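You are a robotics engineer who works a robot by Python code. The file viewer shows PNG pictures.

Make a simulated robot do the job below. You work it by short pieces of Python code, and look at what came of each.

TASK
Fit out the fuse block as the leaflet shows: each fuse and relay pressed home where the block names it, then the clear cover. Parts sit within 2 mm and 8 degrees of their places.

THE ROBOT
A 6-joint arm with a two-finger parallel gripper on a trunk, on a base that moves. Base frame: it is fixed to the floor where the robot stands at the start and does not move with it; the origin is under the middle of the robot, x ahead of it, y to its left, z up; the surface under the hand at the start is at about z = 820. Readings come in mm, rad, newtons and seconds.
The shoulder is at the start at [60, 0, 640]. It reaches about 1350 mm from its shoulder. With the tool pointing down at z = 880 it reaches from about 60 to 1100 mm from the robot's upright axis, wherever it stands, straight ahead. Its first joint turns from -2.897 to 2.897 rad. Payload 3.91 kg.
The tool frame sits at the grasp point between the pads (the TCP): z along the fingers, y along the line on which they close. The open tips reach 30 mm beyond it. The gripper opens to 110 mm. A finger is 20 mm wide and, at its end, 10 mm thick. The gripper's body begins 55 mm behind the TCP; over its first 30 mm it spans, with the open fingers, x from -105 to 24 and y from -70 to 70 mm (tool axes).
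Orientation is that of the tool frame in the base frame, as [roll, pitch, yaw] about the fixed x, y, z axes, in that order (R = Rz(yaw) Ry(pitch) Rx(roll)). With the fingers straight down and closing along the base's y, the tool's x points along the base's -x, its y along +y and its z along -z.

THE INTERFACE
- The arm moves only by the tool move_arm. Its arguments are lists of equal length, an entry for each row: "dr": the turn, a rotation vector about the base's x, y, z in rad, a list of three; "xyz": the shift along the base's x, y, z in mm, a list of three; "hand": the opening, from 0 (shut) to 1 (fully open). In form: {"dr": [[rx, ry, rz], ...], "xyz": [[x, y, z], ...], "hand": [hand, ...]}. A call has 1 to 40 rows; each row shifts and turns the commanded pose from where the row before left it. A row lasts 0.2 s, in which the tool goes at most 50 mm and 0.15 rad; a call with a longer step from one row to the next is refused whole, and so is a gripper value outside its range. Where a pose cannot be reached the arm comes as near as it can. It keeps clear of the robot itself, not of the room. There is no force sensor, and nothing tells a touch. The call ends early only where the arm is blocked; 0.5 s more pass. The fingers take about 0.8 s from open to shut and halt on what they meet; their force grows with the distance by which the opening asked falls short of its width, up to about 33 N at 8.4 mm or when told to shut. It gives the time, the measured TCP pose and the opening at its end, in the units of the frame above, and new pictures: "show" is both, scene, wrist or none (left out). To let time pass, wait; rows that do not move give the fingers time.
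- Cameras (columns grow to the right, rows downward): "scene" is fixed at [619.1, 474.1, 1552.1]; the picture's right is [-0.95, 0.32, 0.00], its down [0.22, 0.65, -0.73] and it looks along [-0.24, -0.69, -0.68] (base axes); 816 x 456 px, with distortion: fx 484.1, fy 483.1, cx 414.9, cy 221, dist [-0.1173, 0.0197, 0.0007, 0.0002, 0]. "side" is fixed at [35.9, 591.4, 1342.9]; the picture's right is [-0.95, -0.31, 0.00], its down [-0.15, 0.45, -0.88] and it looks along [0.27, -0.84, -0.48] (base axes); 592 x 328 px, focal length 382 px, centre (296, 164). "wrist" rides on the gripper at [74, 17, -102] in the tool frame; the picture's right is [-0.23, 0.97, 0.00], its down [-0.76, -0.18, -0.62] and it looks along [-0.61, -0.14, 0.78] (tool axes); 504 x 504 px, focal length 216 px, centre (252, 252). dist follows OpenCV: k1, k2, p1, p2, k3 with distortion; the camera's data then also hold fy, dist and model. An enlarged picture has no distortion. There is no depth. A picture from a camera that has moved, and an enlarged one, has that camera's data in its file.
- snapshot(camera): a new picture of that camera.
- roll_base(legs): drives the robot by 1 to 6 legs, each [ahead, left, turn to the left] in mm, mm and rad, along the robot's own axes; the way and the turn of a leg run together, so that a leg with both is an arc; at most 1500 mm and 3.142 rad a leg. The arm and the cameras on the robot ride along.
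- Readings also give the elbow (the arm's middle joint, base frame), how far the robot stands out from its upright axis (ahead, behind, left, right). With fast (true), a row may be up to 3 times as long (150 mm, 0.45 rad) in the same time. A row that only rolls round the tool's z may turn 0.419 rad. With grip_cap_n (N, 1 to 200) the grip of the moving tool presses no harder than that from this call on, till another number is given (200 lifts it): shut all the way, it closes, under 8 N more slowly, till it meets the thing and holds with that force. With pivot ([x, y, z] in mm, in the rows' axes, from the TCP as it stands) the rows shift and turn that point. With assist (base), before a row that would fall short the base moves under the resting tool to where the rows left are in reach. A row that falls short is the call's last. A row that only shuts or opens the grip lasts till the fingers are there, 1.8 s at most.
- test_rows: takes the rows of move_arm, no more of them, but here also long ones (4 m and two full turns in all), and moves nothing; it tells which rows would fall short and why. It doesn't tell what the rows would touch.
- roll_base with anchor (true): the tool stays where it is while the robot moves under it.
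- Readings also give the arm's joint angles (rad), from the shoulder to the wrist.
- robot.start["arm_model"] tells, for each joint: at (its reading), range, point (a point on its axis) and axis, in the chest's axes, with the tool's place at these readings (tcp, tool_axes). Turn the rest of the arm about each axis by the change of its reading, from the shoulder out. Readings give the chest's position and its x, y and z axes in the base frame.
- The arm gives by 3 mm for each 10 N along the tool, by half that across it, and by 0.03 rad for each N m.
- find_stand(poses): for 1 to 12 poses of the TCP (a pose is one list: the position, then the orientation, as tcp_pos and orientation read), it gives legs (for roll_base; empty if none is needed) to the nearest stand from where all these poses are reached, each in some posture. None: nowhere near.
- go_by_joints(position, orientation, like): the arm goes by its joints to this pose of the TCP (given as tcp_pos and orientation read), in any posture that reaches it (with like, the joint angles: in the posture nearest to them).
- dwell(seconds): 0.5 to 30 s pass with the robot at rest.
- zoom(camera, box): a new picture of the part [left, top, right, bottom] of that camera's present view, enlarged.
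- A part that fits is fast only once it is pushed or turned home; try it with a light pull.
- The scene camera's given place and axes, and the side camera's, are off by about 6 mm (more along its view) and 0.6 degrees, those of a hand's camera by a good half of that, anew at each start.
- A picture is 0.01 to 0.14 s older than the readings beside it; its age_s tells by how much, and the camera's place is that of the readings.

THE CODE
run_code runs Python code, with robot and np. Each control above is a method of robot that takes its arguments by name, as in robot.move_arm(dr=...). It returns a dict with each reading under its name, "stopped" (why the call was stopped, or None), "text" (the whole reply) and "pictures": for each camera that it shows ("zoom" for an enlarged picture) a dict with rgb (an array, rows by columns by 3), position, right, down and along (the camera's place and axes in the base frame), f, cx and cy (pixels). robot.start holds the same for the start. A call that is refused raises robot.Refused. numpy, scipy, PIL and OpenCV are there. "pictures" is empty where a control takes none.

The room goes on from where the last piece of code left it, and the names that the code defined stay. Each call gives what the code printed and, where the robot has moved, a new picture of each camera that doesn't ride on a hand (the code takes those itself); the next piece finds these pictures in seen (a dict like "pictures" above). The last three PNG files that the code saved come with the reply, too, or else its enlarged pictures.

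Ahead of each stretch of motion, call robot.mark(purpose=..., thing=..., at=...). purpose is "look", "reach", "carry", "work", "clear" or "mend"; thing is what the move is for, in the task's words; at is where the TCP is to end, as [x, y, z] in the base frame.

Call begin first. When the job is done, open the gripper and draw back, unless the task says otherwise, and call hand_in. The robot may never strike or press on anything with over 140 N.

Request:
begin()

```text
The code runs in /workdir/runs/start0.
time_s: 0.0
tcp_pos: [546.3, -235.7, 1151.5]
orientation: [3.142, -0.002, -3.142]
width: 109.8
joint angles: [0.45, -0.077, 0.0, 1.504, 0.0, 1.712, -0.45]
elbow: [59.9, 1.6, 1235.0]
robot x, y, heading: [1.2, 0.2, 0.001]
stands out: [657.0, 305.0, 305.0, 305.0]
chest position: [61.9, -0.9, 639.1]
chest axes: [[1.0, 0.0, -0.0024], [0.0, 1.0, 0.0007], [0.0024, -0.0007, 1.0]]
at 0 s; pictures: scene, side
```

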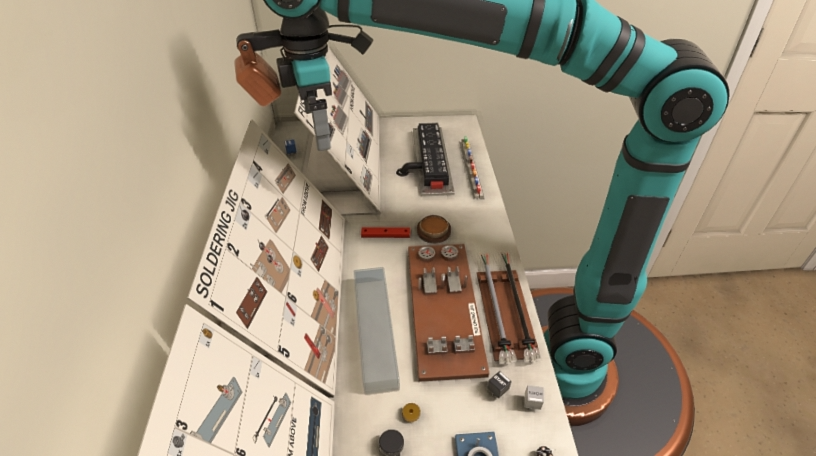

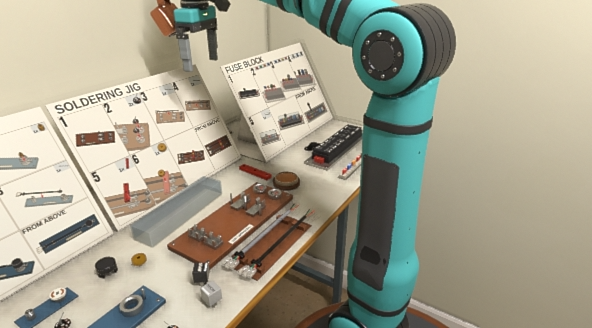

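```python
from PIL import Image
import cv2, json
print({k:v for k,v in robot.start.items() if k not in('pictures',)})
def save(p,name,scale=1):
    im=Image.fromarray(p['rgb'])
    if scale!=1: im=im.resize((int(im.width*scale),int(im.height*scale)),Image.LANCZOS)
    im.save(name)
z1=robot.zoom(camera='side',box=[215,35,345,170])
z2=robot.zoom(camera='scene',box=[385,110,505,210])
w=robot.snapshot(camera='wrist')
save(z1['pictures']['zoom'],'a.png');save(z2['pictures']['zoom'],'b.png');save(w['pictures']['wrist'],'c.png',2)
for z in (z1,z2):
    print({k:(v if k!='rgb' else v.shape) for k,v in z['pictures']['zoom'].items()})
print({k:(v if k!='rgb' else v.shape) for k,v in w['pictures']['wrist'].items()})
```

```text
{'stopped': None, 'text': 'time_s: 0.0\ntcp_pos: [546.3, -235.7, 1151.5]\norientation: [3.142, -0.002, -3.142]\nwidth: 109.8\njoint angles: [0.45, -0.077, 0.0, 1.504, 0.0, 1.712, -0.45]\nelbow: [59.9, 1.6, 1235.0]\nrobot x, y, heading: [1.2, 0.2, 0.001]\nstands out: [657.0, 305.0, 305.0, 305.0]\nchest position: [61.9, -0.9, 639.1]\nchest axes: [[1.0, 0.0, -0.0024], [0.0, 1.0, 0.0007], [0.0024, -0.0007, 1.0]]', 'time_s': 0.0, 'tcp_pos': [546.3, -235.7, 1151.5], 'orientation': [3.142, -0.002, -3.142], 'width': 109.8, 'joint angles': [0.45, -0.077, 0.0, 1.504, 0.0, 1.712, -0.45], 'elbow': [59.9, 1.6, 1235.0], 'robot x, y, heading': [1.2, 0.2, 0.001], 'stands out': [657.0, 305.0, 305.0, 305.0], 'chest position': [61.9, -0.9, 639.1], 'chest axes': [[1.0, 0.0, -0.0024], [0.0, 1.0, 0.0007], [0.0024, -0.0007, 1.0]], 'arm_model': {'at': [0.45064, -0.0761, 0.0, 1.50465, 0.00052, 1.71164, -0.45047], 'range': [[-2.86234, 2.86234], [-1.46608, 2.05949], [0.0, 0.0], [0.03491, 2.56563], [-2.86234, 2.86234], [-2.00713, 2.00713], [-3.00197, 3.00197]], 'point': [[-1.2, 0.4,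 -149.3], [-1.6, 0.5, 0.7], [-14.2, 6.5, 178.0], [-2.1, 0.4, 595.3], [147.9, -72.2, 666.3], [479.3, -232.6, 719.9], [479.6, -232.6, 649.9]], 'axis': [[0.0024, -0.0007, -1.0], [0.4356, 0.9002, 0.0004], [0.0, 0.0, 0.0], [0.4356, 0.9002, 0.0004], [0.8907, -0.4311, 0.1442], [0.4355, 0.9002, 0.001], [0.0039, -0.0007, -1.0]], 'slides': [False, False, False, False, False, False, False], 'tcp': [480.1, -232.7, 514.9], 'tool_axes': [[-1.0, 0.0, -0.0039], [0.0, 1.0, -0.0007], [0.0039, -0.0007, -1.0]]}}
{'position': array([  35.9,  591.4, 1342.9]), 'right': array([-0.9522, -0.3054,  0.    ]), 'down': array([-0.1452,  0.4527, -0.8798]), 'along': array([ 0.2687, -0.8377, -0.4754]), 'f': 928.7, 'cx': 334.9, 'cy': 313.4, 'age_s': 0.083, 'rgb': (328, 592, 3)}
{'position': array([ 619.1,  474.1, 1552.1]), 'right': array([-0.9462,  0.3237,  0.    ]), 'down': array([ 0.2213,  0.6469, -0.7298]), 'along': array([-0.2362, -0.6905, -0.6837]), 'f': 2160.6, 'cx': 272.0, 'cy': 501.8, 'age_s': 0.09, 'rgb': (453, 816, 3)}
{'position': array([ 471.3, -217.8, 1251.4]), 'right': array([0.227 , 0.9738, 0.0022]), 'down': array([ 0.7614, -0.1789,  0.6231]), 'along': array([ 0.6072, -0.1399, -0.7822]), 'f': 216.4, 'cx': 252.0, 'cy': 252.0, 'age_s': 0.027, 'rgb': (504, 504, 3)}
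at 0 s; pictures: a.png, b.png, c.png
```

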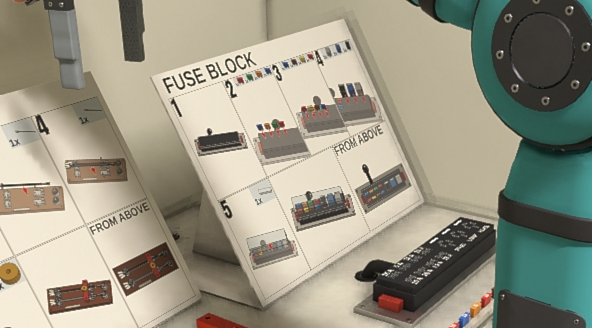

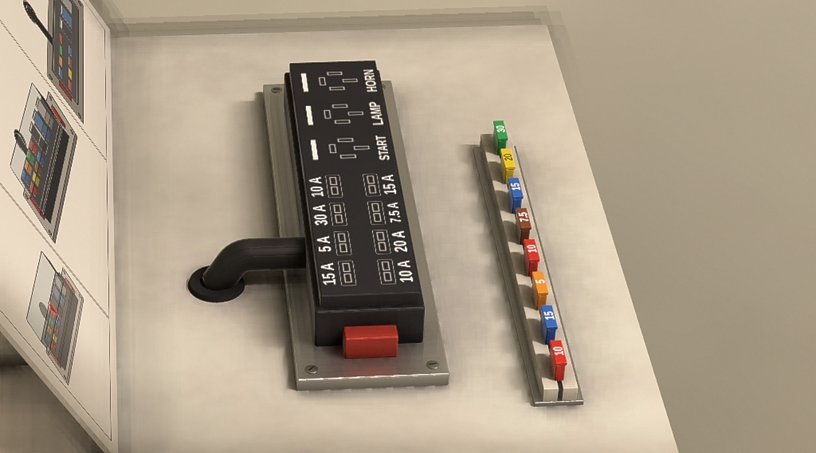

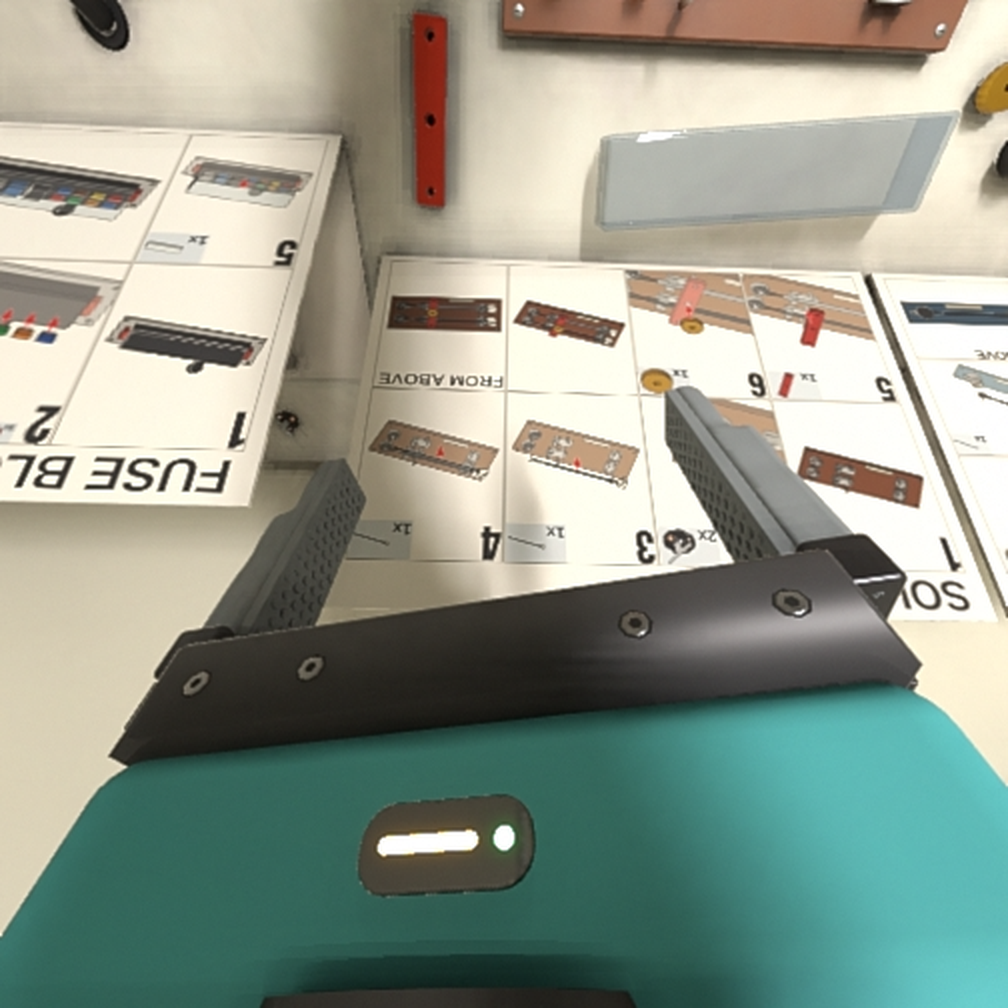

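```python
def Z(cam,box,name=None,scale=1):
    p=robot.zoom(camera=cam,box=box)['pictures']['zoom']
    if name: save(p,name,scale)
    return p
Z('scene',[470,355,570,425],'a.png')
Z('scene',[255,115,330,175],'b.png')
Z('side',[228,42,330,100],'c.png',2)
```

```text
at 0 s; pictures: a.png, b.png, c.png
```

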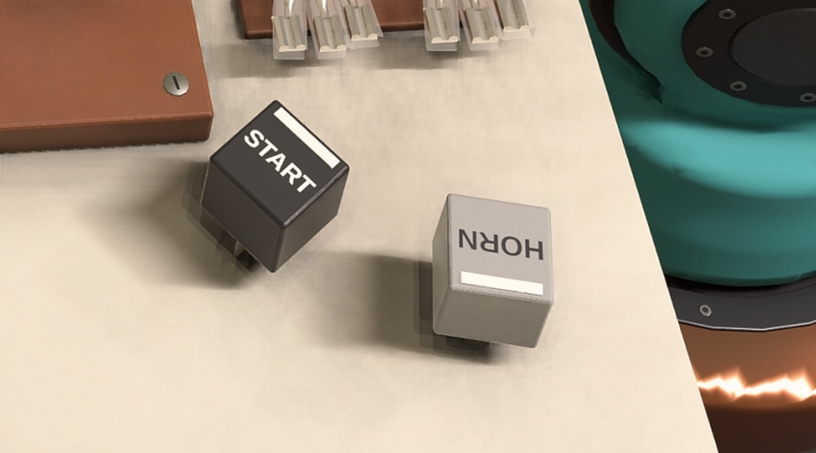

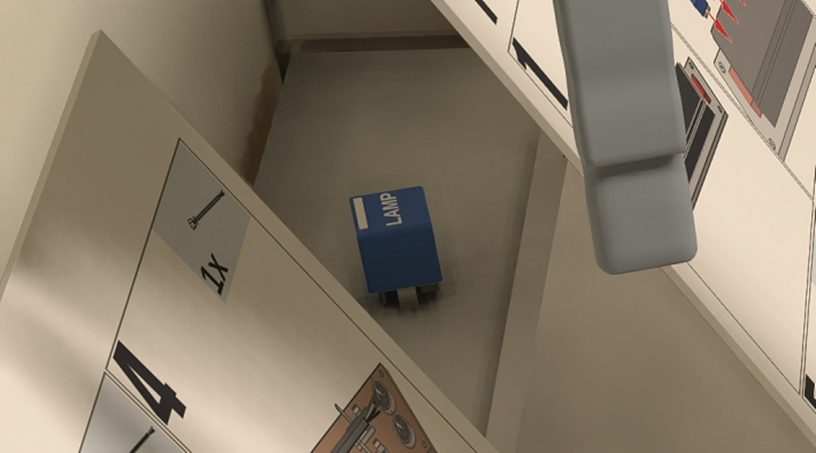

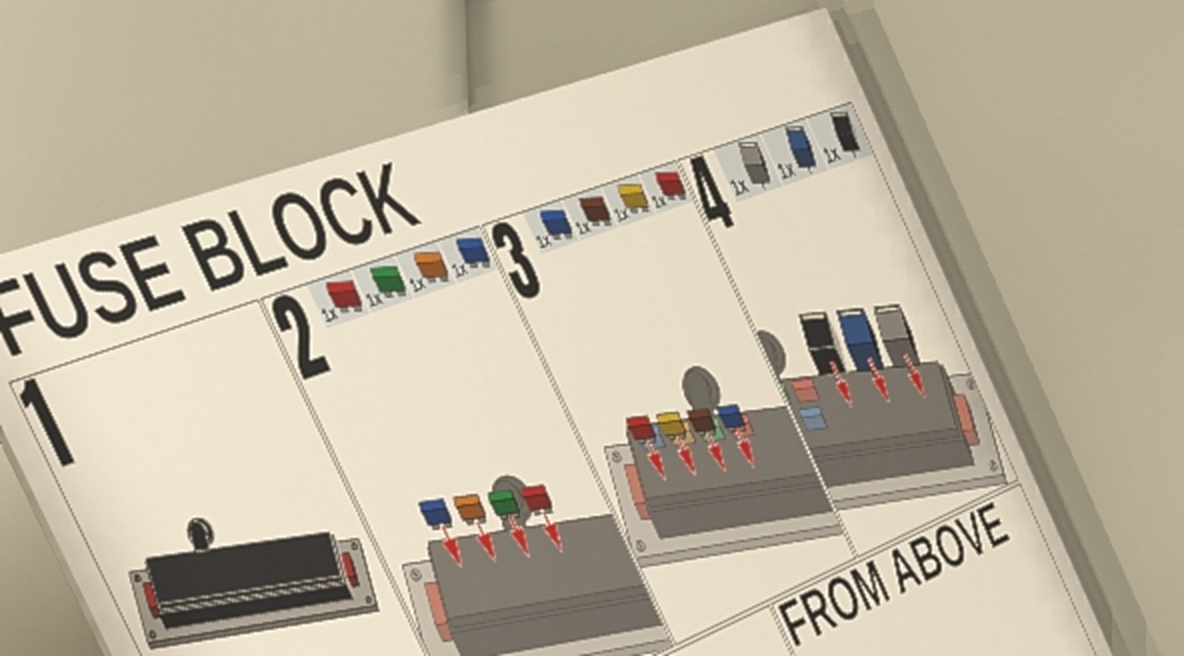

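```python
Z('side',[240,90,340,150],'a.png',2)
Z('wrist',[0,50,180,260],'b.png',2)
Z('scene',[330,330,600,456],'c.png',1.5)
```

```text
at 0 s; pictures: a.png, b.png, c.png
```

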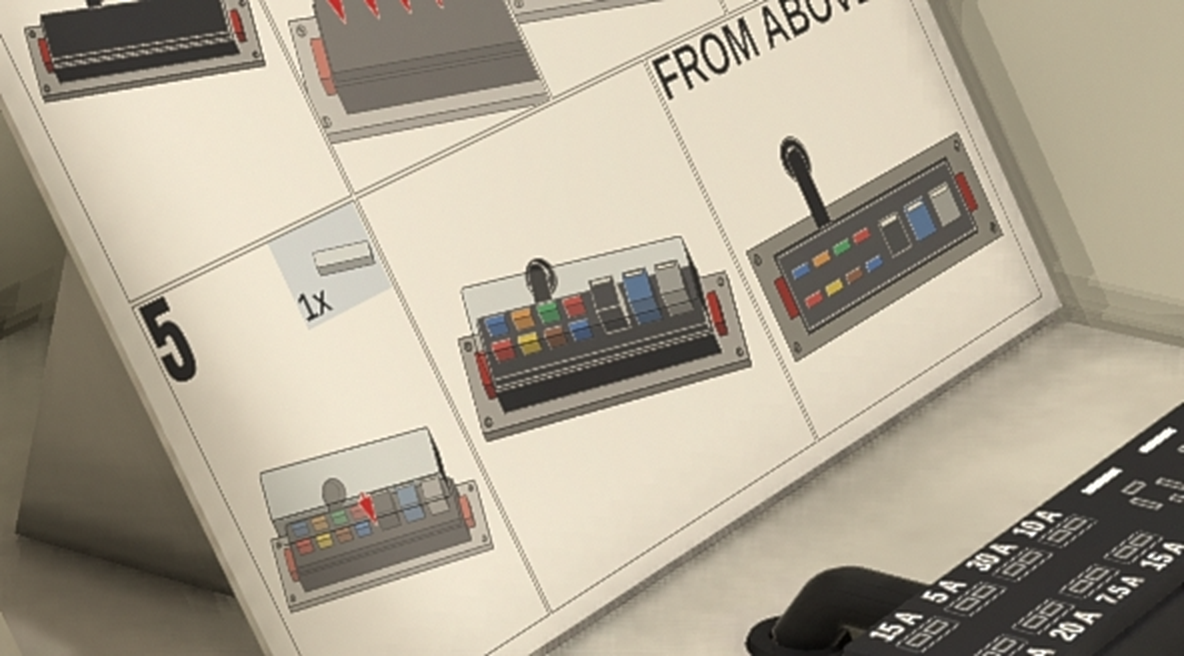

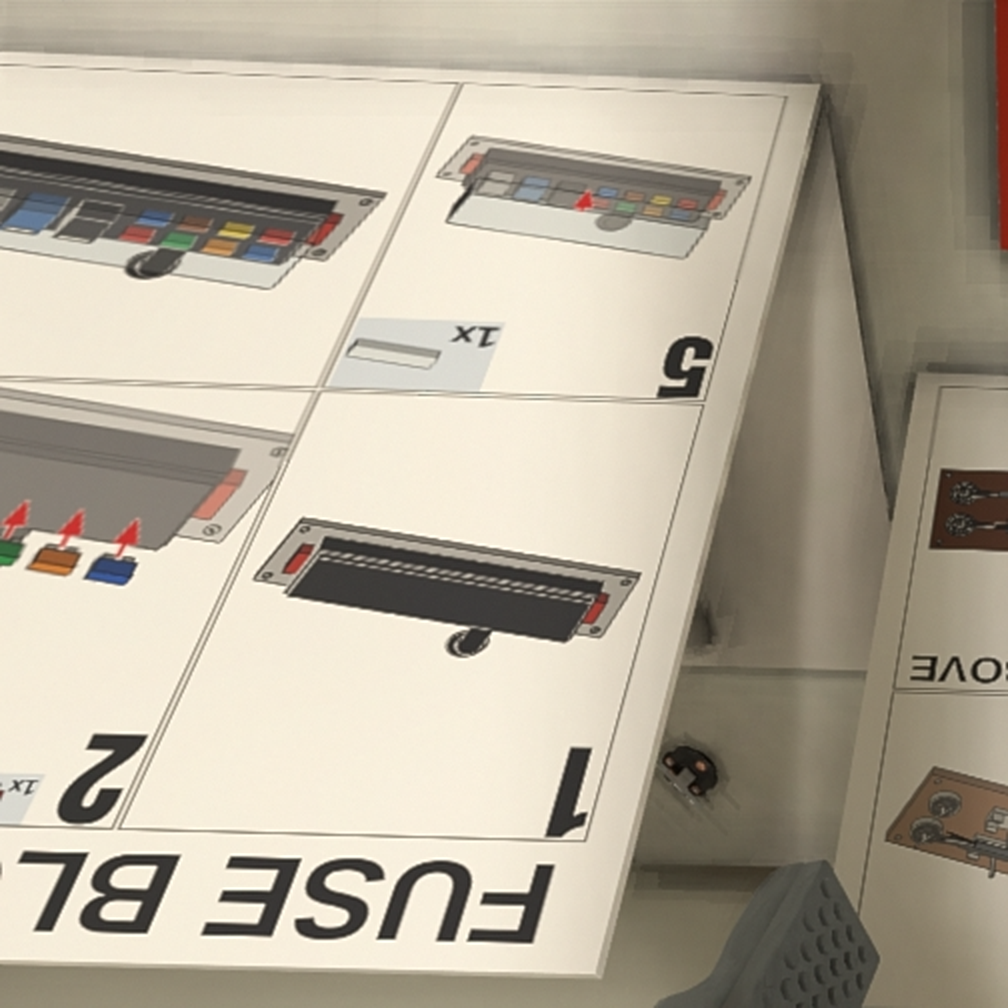

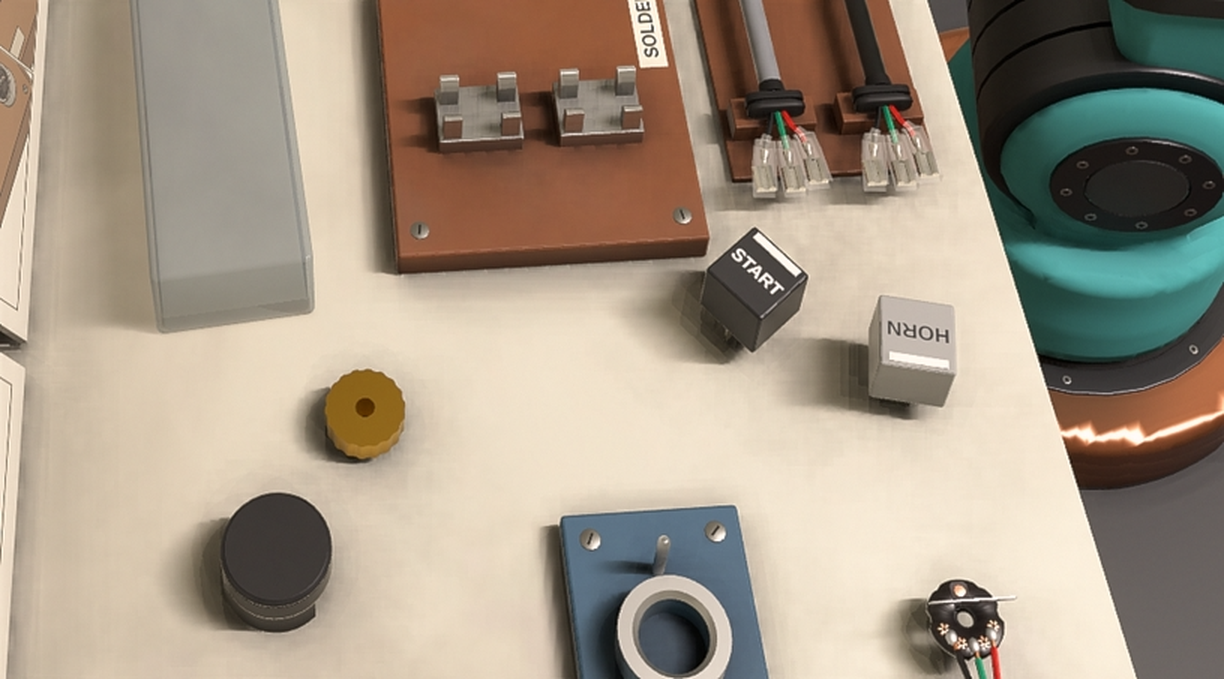

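```python
from scipy.spatial.transform import Rotation as Rot
np.set_printoptions(precision=1,suppress=True,linewidth=160)
def ray(p,u,v):
    if 'dist' in p and p['dist'] is not None and np.any(np.array(p['dist'])!=0):
        K=np.array([[p['f'],0,p['cx']],[0,p.get('fy',p['f']),p['cy']],[0,0,1.]])
        x,y=cv2.undistortPoints(np.array([[[u,v]]],float),K,np.array(p['dist'],float))[0,0]
    else:
        x=(u-p['cx'])/p['f'];y=(v-p['cy'])/p['f']
    d=np.array(p['along'])+x*np.array(p['right'])+y*np.array(p['down'])
    return np.array(p['position'],float),d/np.linalg.norm(d)
def onz(p,u,v,z):
    o,d=ray(p,u,v);return o+d*(z-o[2])/d[2]
def proj(p,X):
    X=np.atleast_2d(np.array(X,float))-np.array(p['position'])
    c=np.stack([X@np.array(p['right']),X@np.array(p['down']),X@np.array(p['along'])],1)
    if 'dist' in p and p['dist'] is not None and np.any(np.array(p['dist'])!=0):
        K=np.array([[p['f'],0,p['cx']],[0,p.get('fy',p['f']),p['cy']],[0,0,1.]])
        return cv2.projectPoints(c,np.zeros(3),np.zeros(3),K,np.array(p['dist'],float))[0][:,0]
    return np.stack([p['cx']+p['f']*c[:,0]/c[:,2],p['cy']+p['f']*c[:,1]/c[:,2]],1)
def tri(obs):
    A=np.zeros((3,3));b=np.zeros(3);R=[]
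    for p,u,v in obs:
        o,d=ray(p,u,v);M=np.eye(3)-np.outer(d,d);A+=M;b+=M@o;R.append((o,d,M))
    X=np.linalg.solve(A,b)
    return X,np.array([np.linalg.norm(M@(X-o)) for o,d,M in R])
S0=robot.snapshot(camera='scene')['pictures']['scene'];D0=robot.snapshot(camera='side')['pictures']['side'];W0=w['pictures']['wrist']
print({k:(v if k!='rgb' else v.shape) for k,v in S0.items()})
zb=z2['pictures']['zoom']; zl=z1['pictures']['zoom']
for n,(u,v,z) in dict(c1=(297,378,826),c2=(448,374,826),c3=(263,86,826),rack0=(557,403,820),rack1=(497,135,830),grom=(216,284,822)).items(): print(n,onz(zb,u,v,z))
for n,(u,v,z) in dict(start=(500,378,860),horn=(535,393,860),lamp=(290,142,860),cov1=(355,270,860),cov2=(384,268,860),cov3=(361,382,860),cov4=(398,380,860),tabfar=(476,115,820),tabfar2=(380,117,820),tabnear=(578,455,820),leaf1=(380,212,820),leaf2=(344,220,820),leaf3=(334,398,820)).items(): print(n,onz(S0,u,v,z))
sb=Z('side',[295,115,375,185],'a.png',2)
sl=Z('scene',[230,40,400,230],'b.png',2)
sd=Z('side',[180,30,300,190],'c.png',2)
```

```text
{'position': array([ 619.1,  474.1, 1552.1]), 'right': array([-0.9,  0.3,  0. ]), 'down': array([ 0.2,  0.6, -0.7]), 'along': array([-0.2, -0.7, -0.7]), 'f': 484.1, 'cx': 414.9, 'cy': 221.0, 'fy': 483.1, 'dist': array([-0.1,  0. ,  0. ,  0. ,  0. ]), 'model': 'radial', 'age_s': 0.09, 'rgb': (456, 816, 3)}
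c1 [ 325.2 -344.7  826. ]
c2 [ 249.1 -322.1  826. ]
c3 [ 251.7 -617.   826. ]
rack0 [ 201.3 -288.5  820. ]
rack1 [ 138.9 -514.8  830. ]
grom [ 339.1 -440.2  822. ]
start [370.5 160.3 860. ]
horn [330.6 202.1 860. ]
lamp [ 587.3 -610.3  860. ]
cov1 [ 531.2 -133.   860. ]
cov2 [ 477.8 -120.2  860. ]
cov3 [578.5  95.9 860. ]
cov4 [522.8 110.9 860. ]
tabfar [  50.7 -636.7  820. ]
tabfar2 [ 318.9 -715.8  820. ]
tabnear [301.2 299.8 820. ]
leaf1 [ 431.1 -319.   820. ]
leaf2 [ 514.2 -319.4  820. ]
leaf3 [624.9  88.  820. ]
at 0 s; pictures: a.png, b.png, c.png
```

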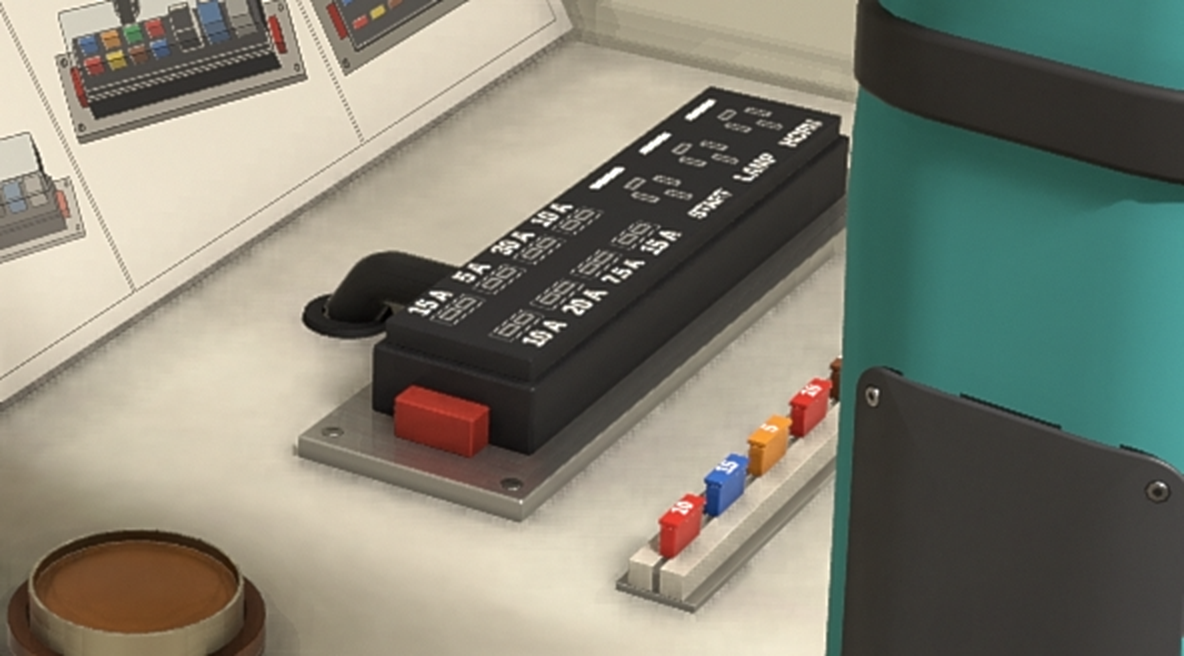

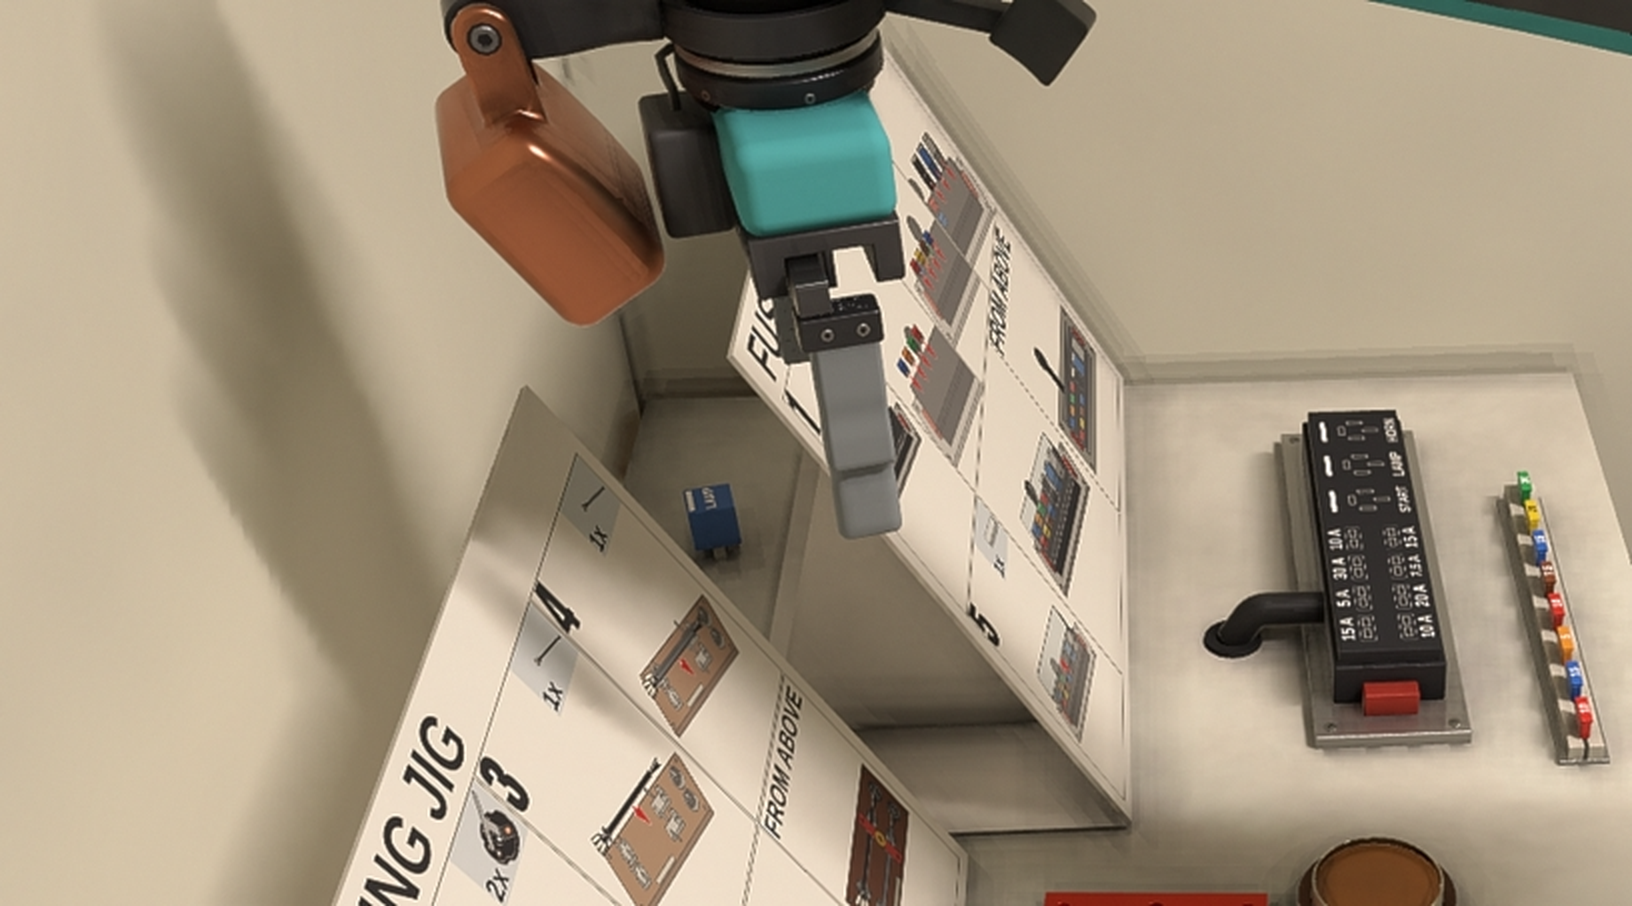

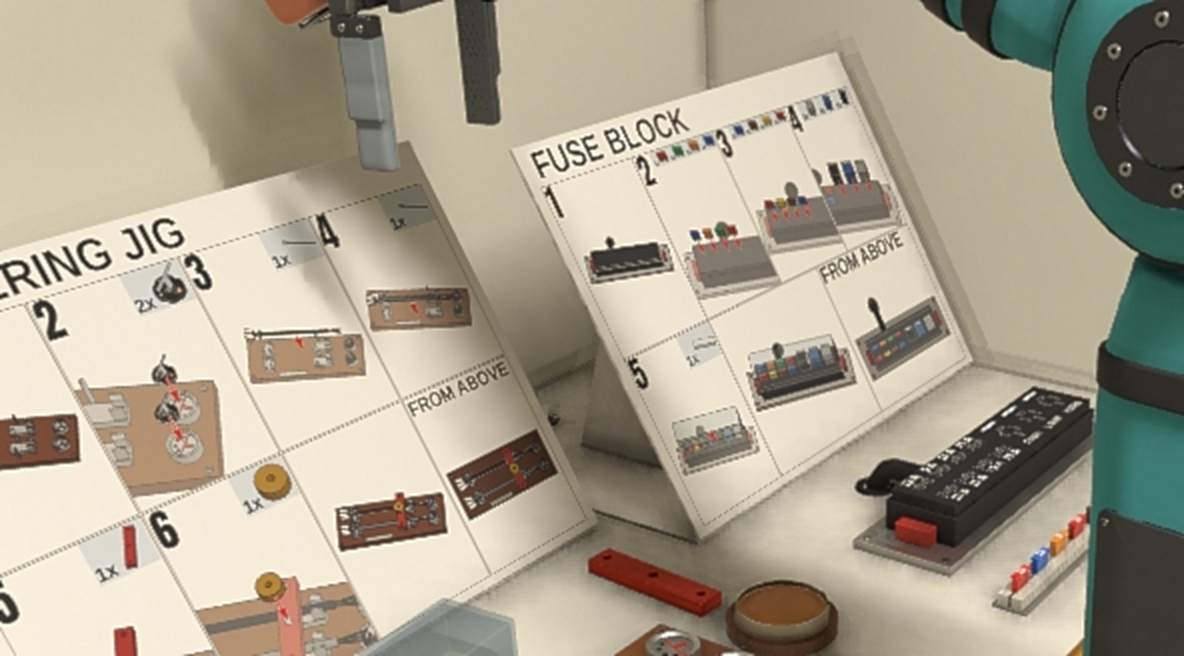

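```python
def T(n,*obs):
    X,e=tri(obs);print(n,X,e);return X
h=0.5
T('fuse leaflet TL',(sl,729*h,354*h),(sd,512*h,149*h),(W0,249/2,505/2))
T('fuse leaflet BL',(sl,1128*h,826*h),(sd,700*h,541*h),(W0,343/2,136/2))
T('fuse leaflet TR',(sl,890*h,45*h),(sd,836*h,53*h))
T('fuse leaflet BR',(sl,1126*h,385*h),(sd,972*h,362*h))
T('sold TR',(sl,526*h,386*h),(sd,409*h,142*h))
T('sold BR',(sl,965*h,850*h),(sd,596*h,524*h),(W0,381/2,257/2))
T('strut rear',(sd,582*h,443*h),(W0,290/2,380/2))
T('plate c1 top',(zb,297,378),(sb,298*h,437*h))
T('plate c2 top',(zb,448,374),(sb,521*h,503*h))
T('screw1',(zb,312,370),(sb,332*h,432*h))
T('screw2',(zb,432,365),(sb,511*h,484*h))
T('block top far L',(zb,290,64),(sb,712*h,88*h))
T('block top far R',(zb,375,61),(sb,840*h,114*h))
T('block top near L',(zb,319,295),(sb,388*h,321*h))
T('block top near R',(zb,419,291),(sb,530*h,360*h))
T('fuse10',(zb,558,351),(sb,683*h,508*h))
T('fuse15',(zb,549,316),(sb,727*h,466*h))
T('fuse5',(zb,540,282),(sb,770*h,428*h))
T('fuse10b',(zb,532,249),(sb,811*h,390*h))
b1=Z('scene',[412,150,457,195],'a.png',2)
b2=Z('scene',[408,115,453,160],'b.png',2)
b3=Z('scene',[450,130,495,205],'c.png',2)
```

```text
fuse leaflet TL [ 576.  -381.1 1071.8] [1.7 2.8 3.9]
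fuse leaflet BL [ 428.  -336.7  804.8] [2.8 2.9 0.9]
fuse leaflet TR [ 440.6 -689.6 1075.2] [12.6 12.6]
fuse leaflet BR [ 316.2 -731.5  809.7] [1.5 1.5]
sold TR [ 657.6 -386.5 1068.5] [1.4 1.4]
sold BR [ 511.5 -340.7  806.2] [1.5 0.7 2.1]
strut rear [ 599.1 -490.7  794.4] [4.2 4.2]
plate c1 top [ 318.8 -361.8  812.4] [1.3 1.3]
plate c2 top [ 241.4 -338.1  813.7] [1.9 1.9]
screw1 [ 309.  -365.1  813.5] [1.9 1.9]
screw2 [ 246.9 -347.4  814.4] [2. 2.]
block top far L [ 236.8 -609.   844.1] [0.7 0.7]
block top far R [ 187.9 -591.4  847.1] [1. 1.]
block top near L [ 297.4 -387.8  844. ] [1.4 1.4]
block top near R [ 247.2 -370.   846.8] [1.1 1.1]
fuse10 [ 188.6 -316.9  832.2] [2. 2.]
fuse15 [ 181.1 -345.1  832.7] [2.1 2.1]
fuse5 [ 173.3 -374.4  832.2] [1.9 1.9]
fuse10b [ 165.5 -402.8  832.6] [1.7 1.7]
at 0 s; pictures: a.png, b.png, c.png
```

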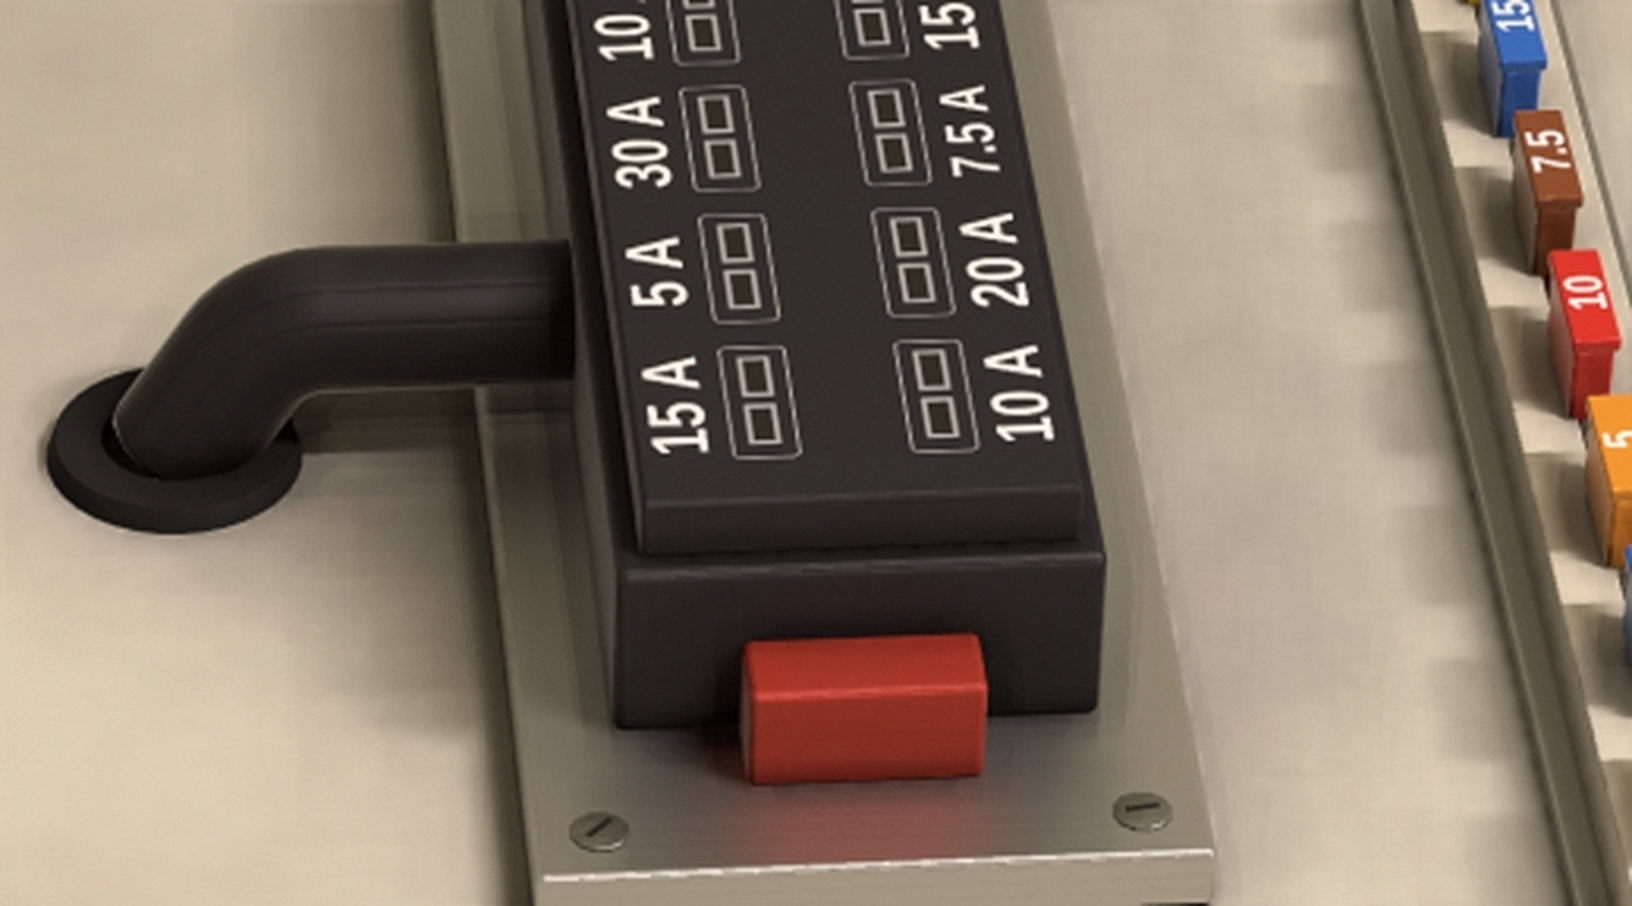

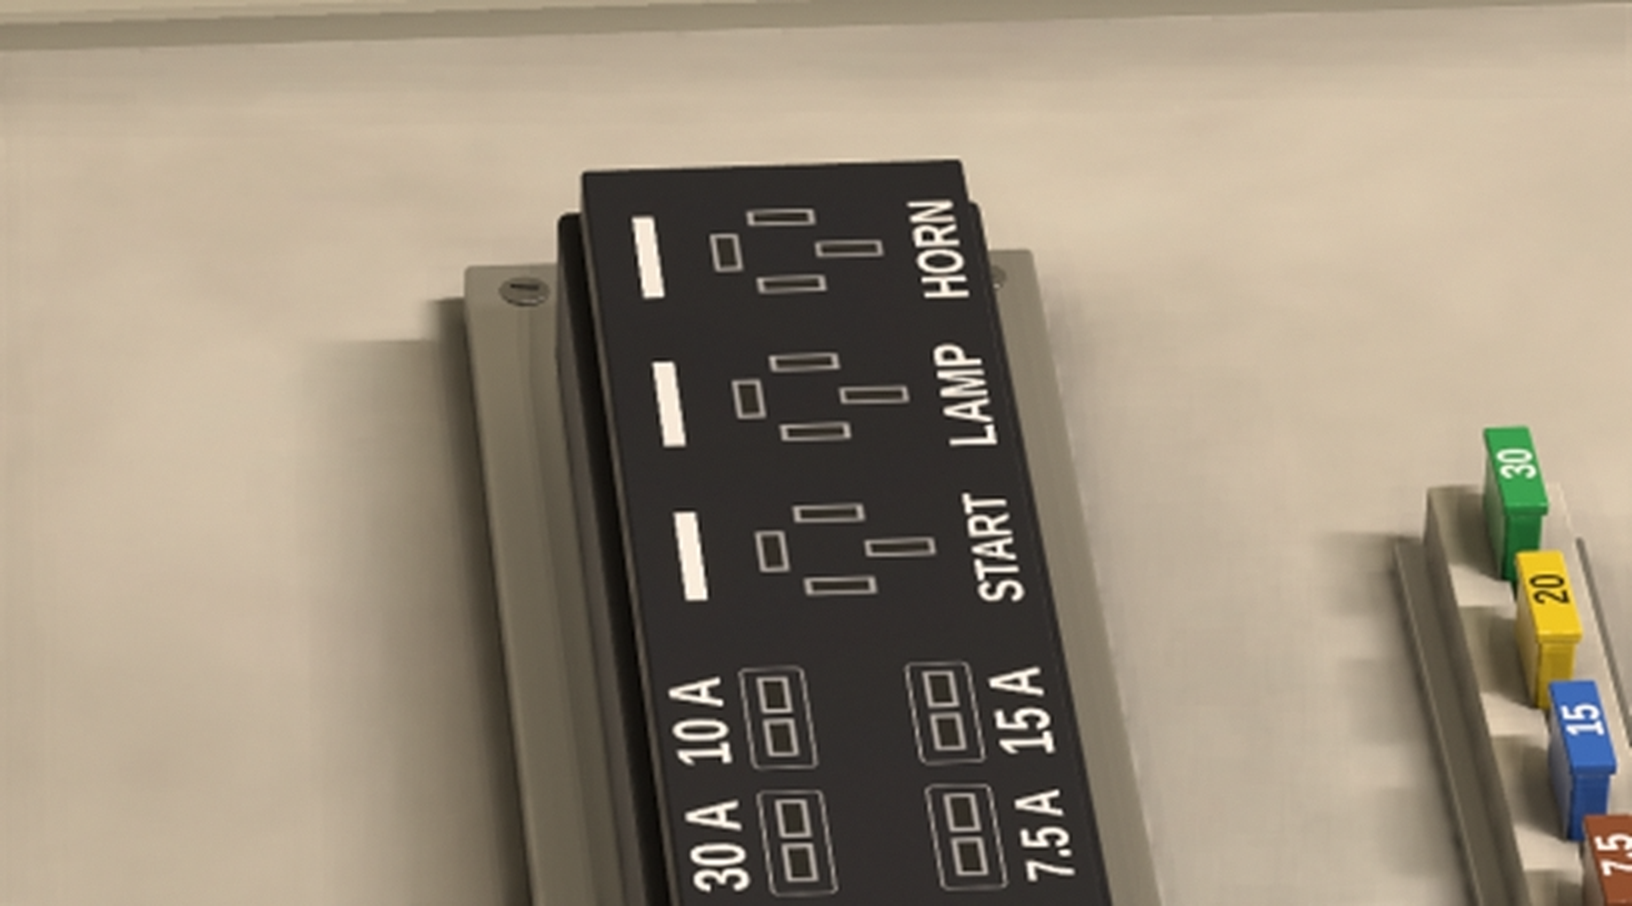

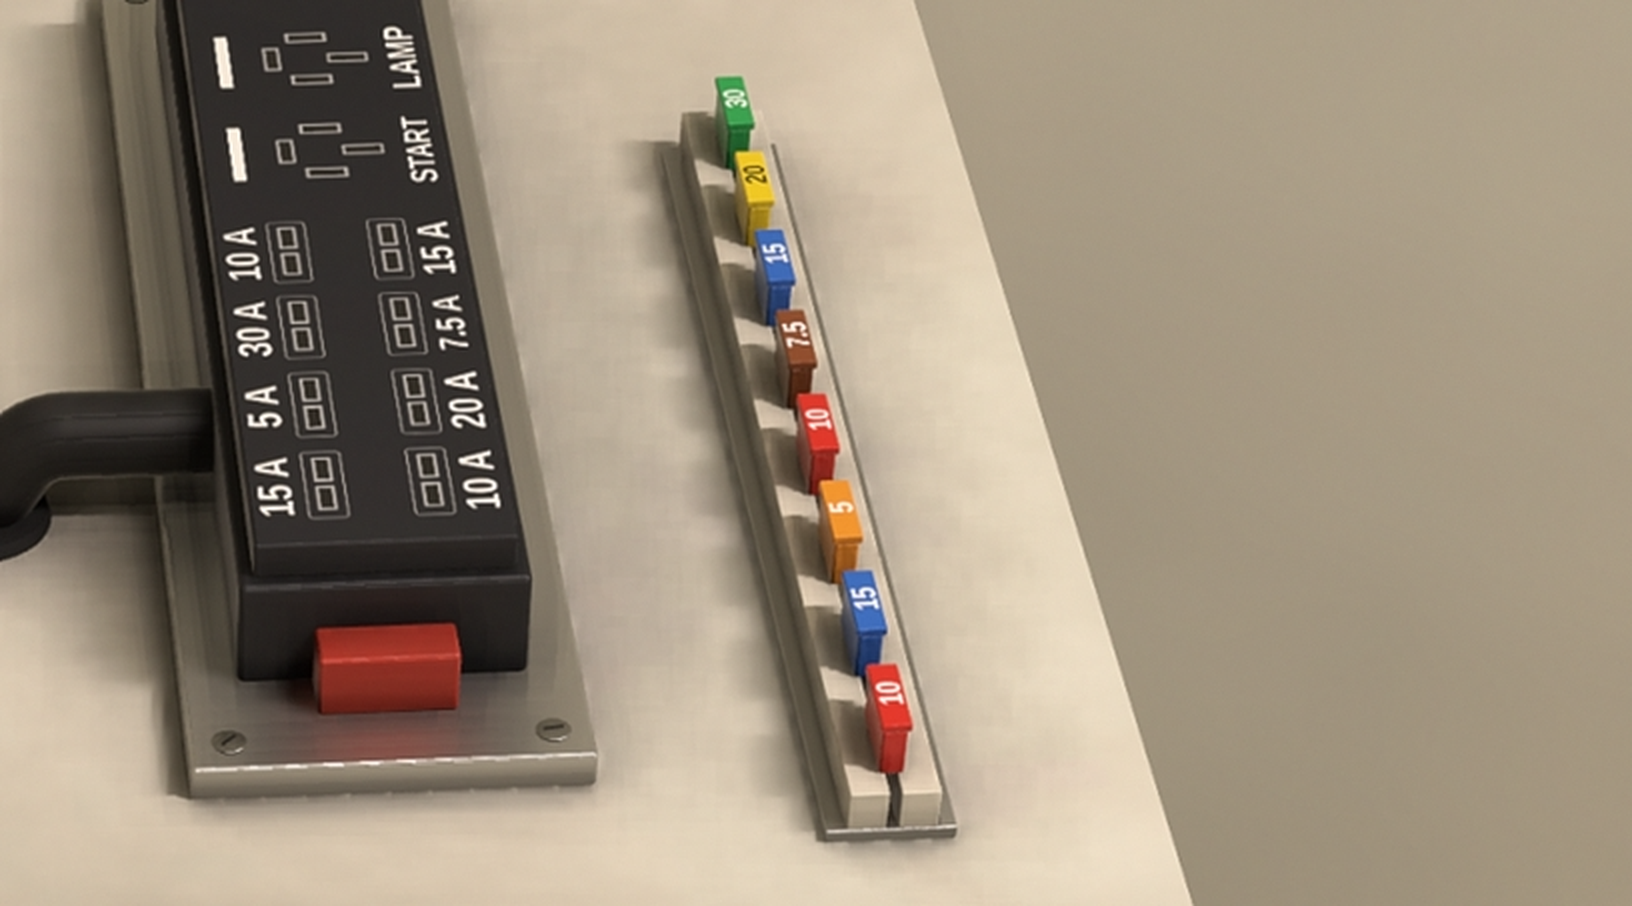

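```python
g1=Z('scene',[225,0,385,160],'a.png',2)
g2=Z('side',[140,0,240,80],'b.png',2)
lb=Z('scene',[250,95,340,185],'c.png',2)
Wz0=[Z('wrist',b) for b in ([180,0,300,120],[380,0,504,124],[280,20,400,140],[90,30,210,150],[100,180,220,300],[300,170,420,290])]
Sz0=[Z('scene',b) for b in ([350,210,470,275],[345,345,500,410],[340,255,420,300],[480,360,555,420])]
Dz0=[Z('side',b) for b in ([230,155,310,205],[120,165,230,260],[160,230,250,315])]
```

```text
at 0 s; pictures: a.png, b.png, c.png
```

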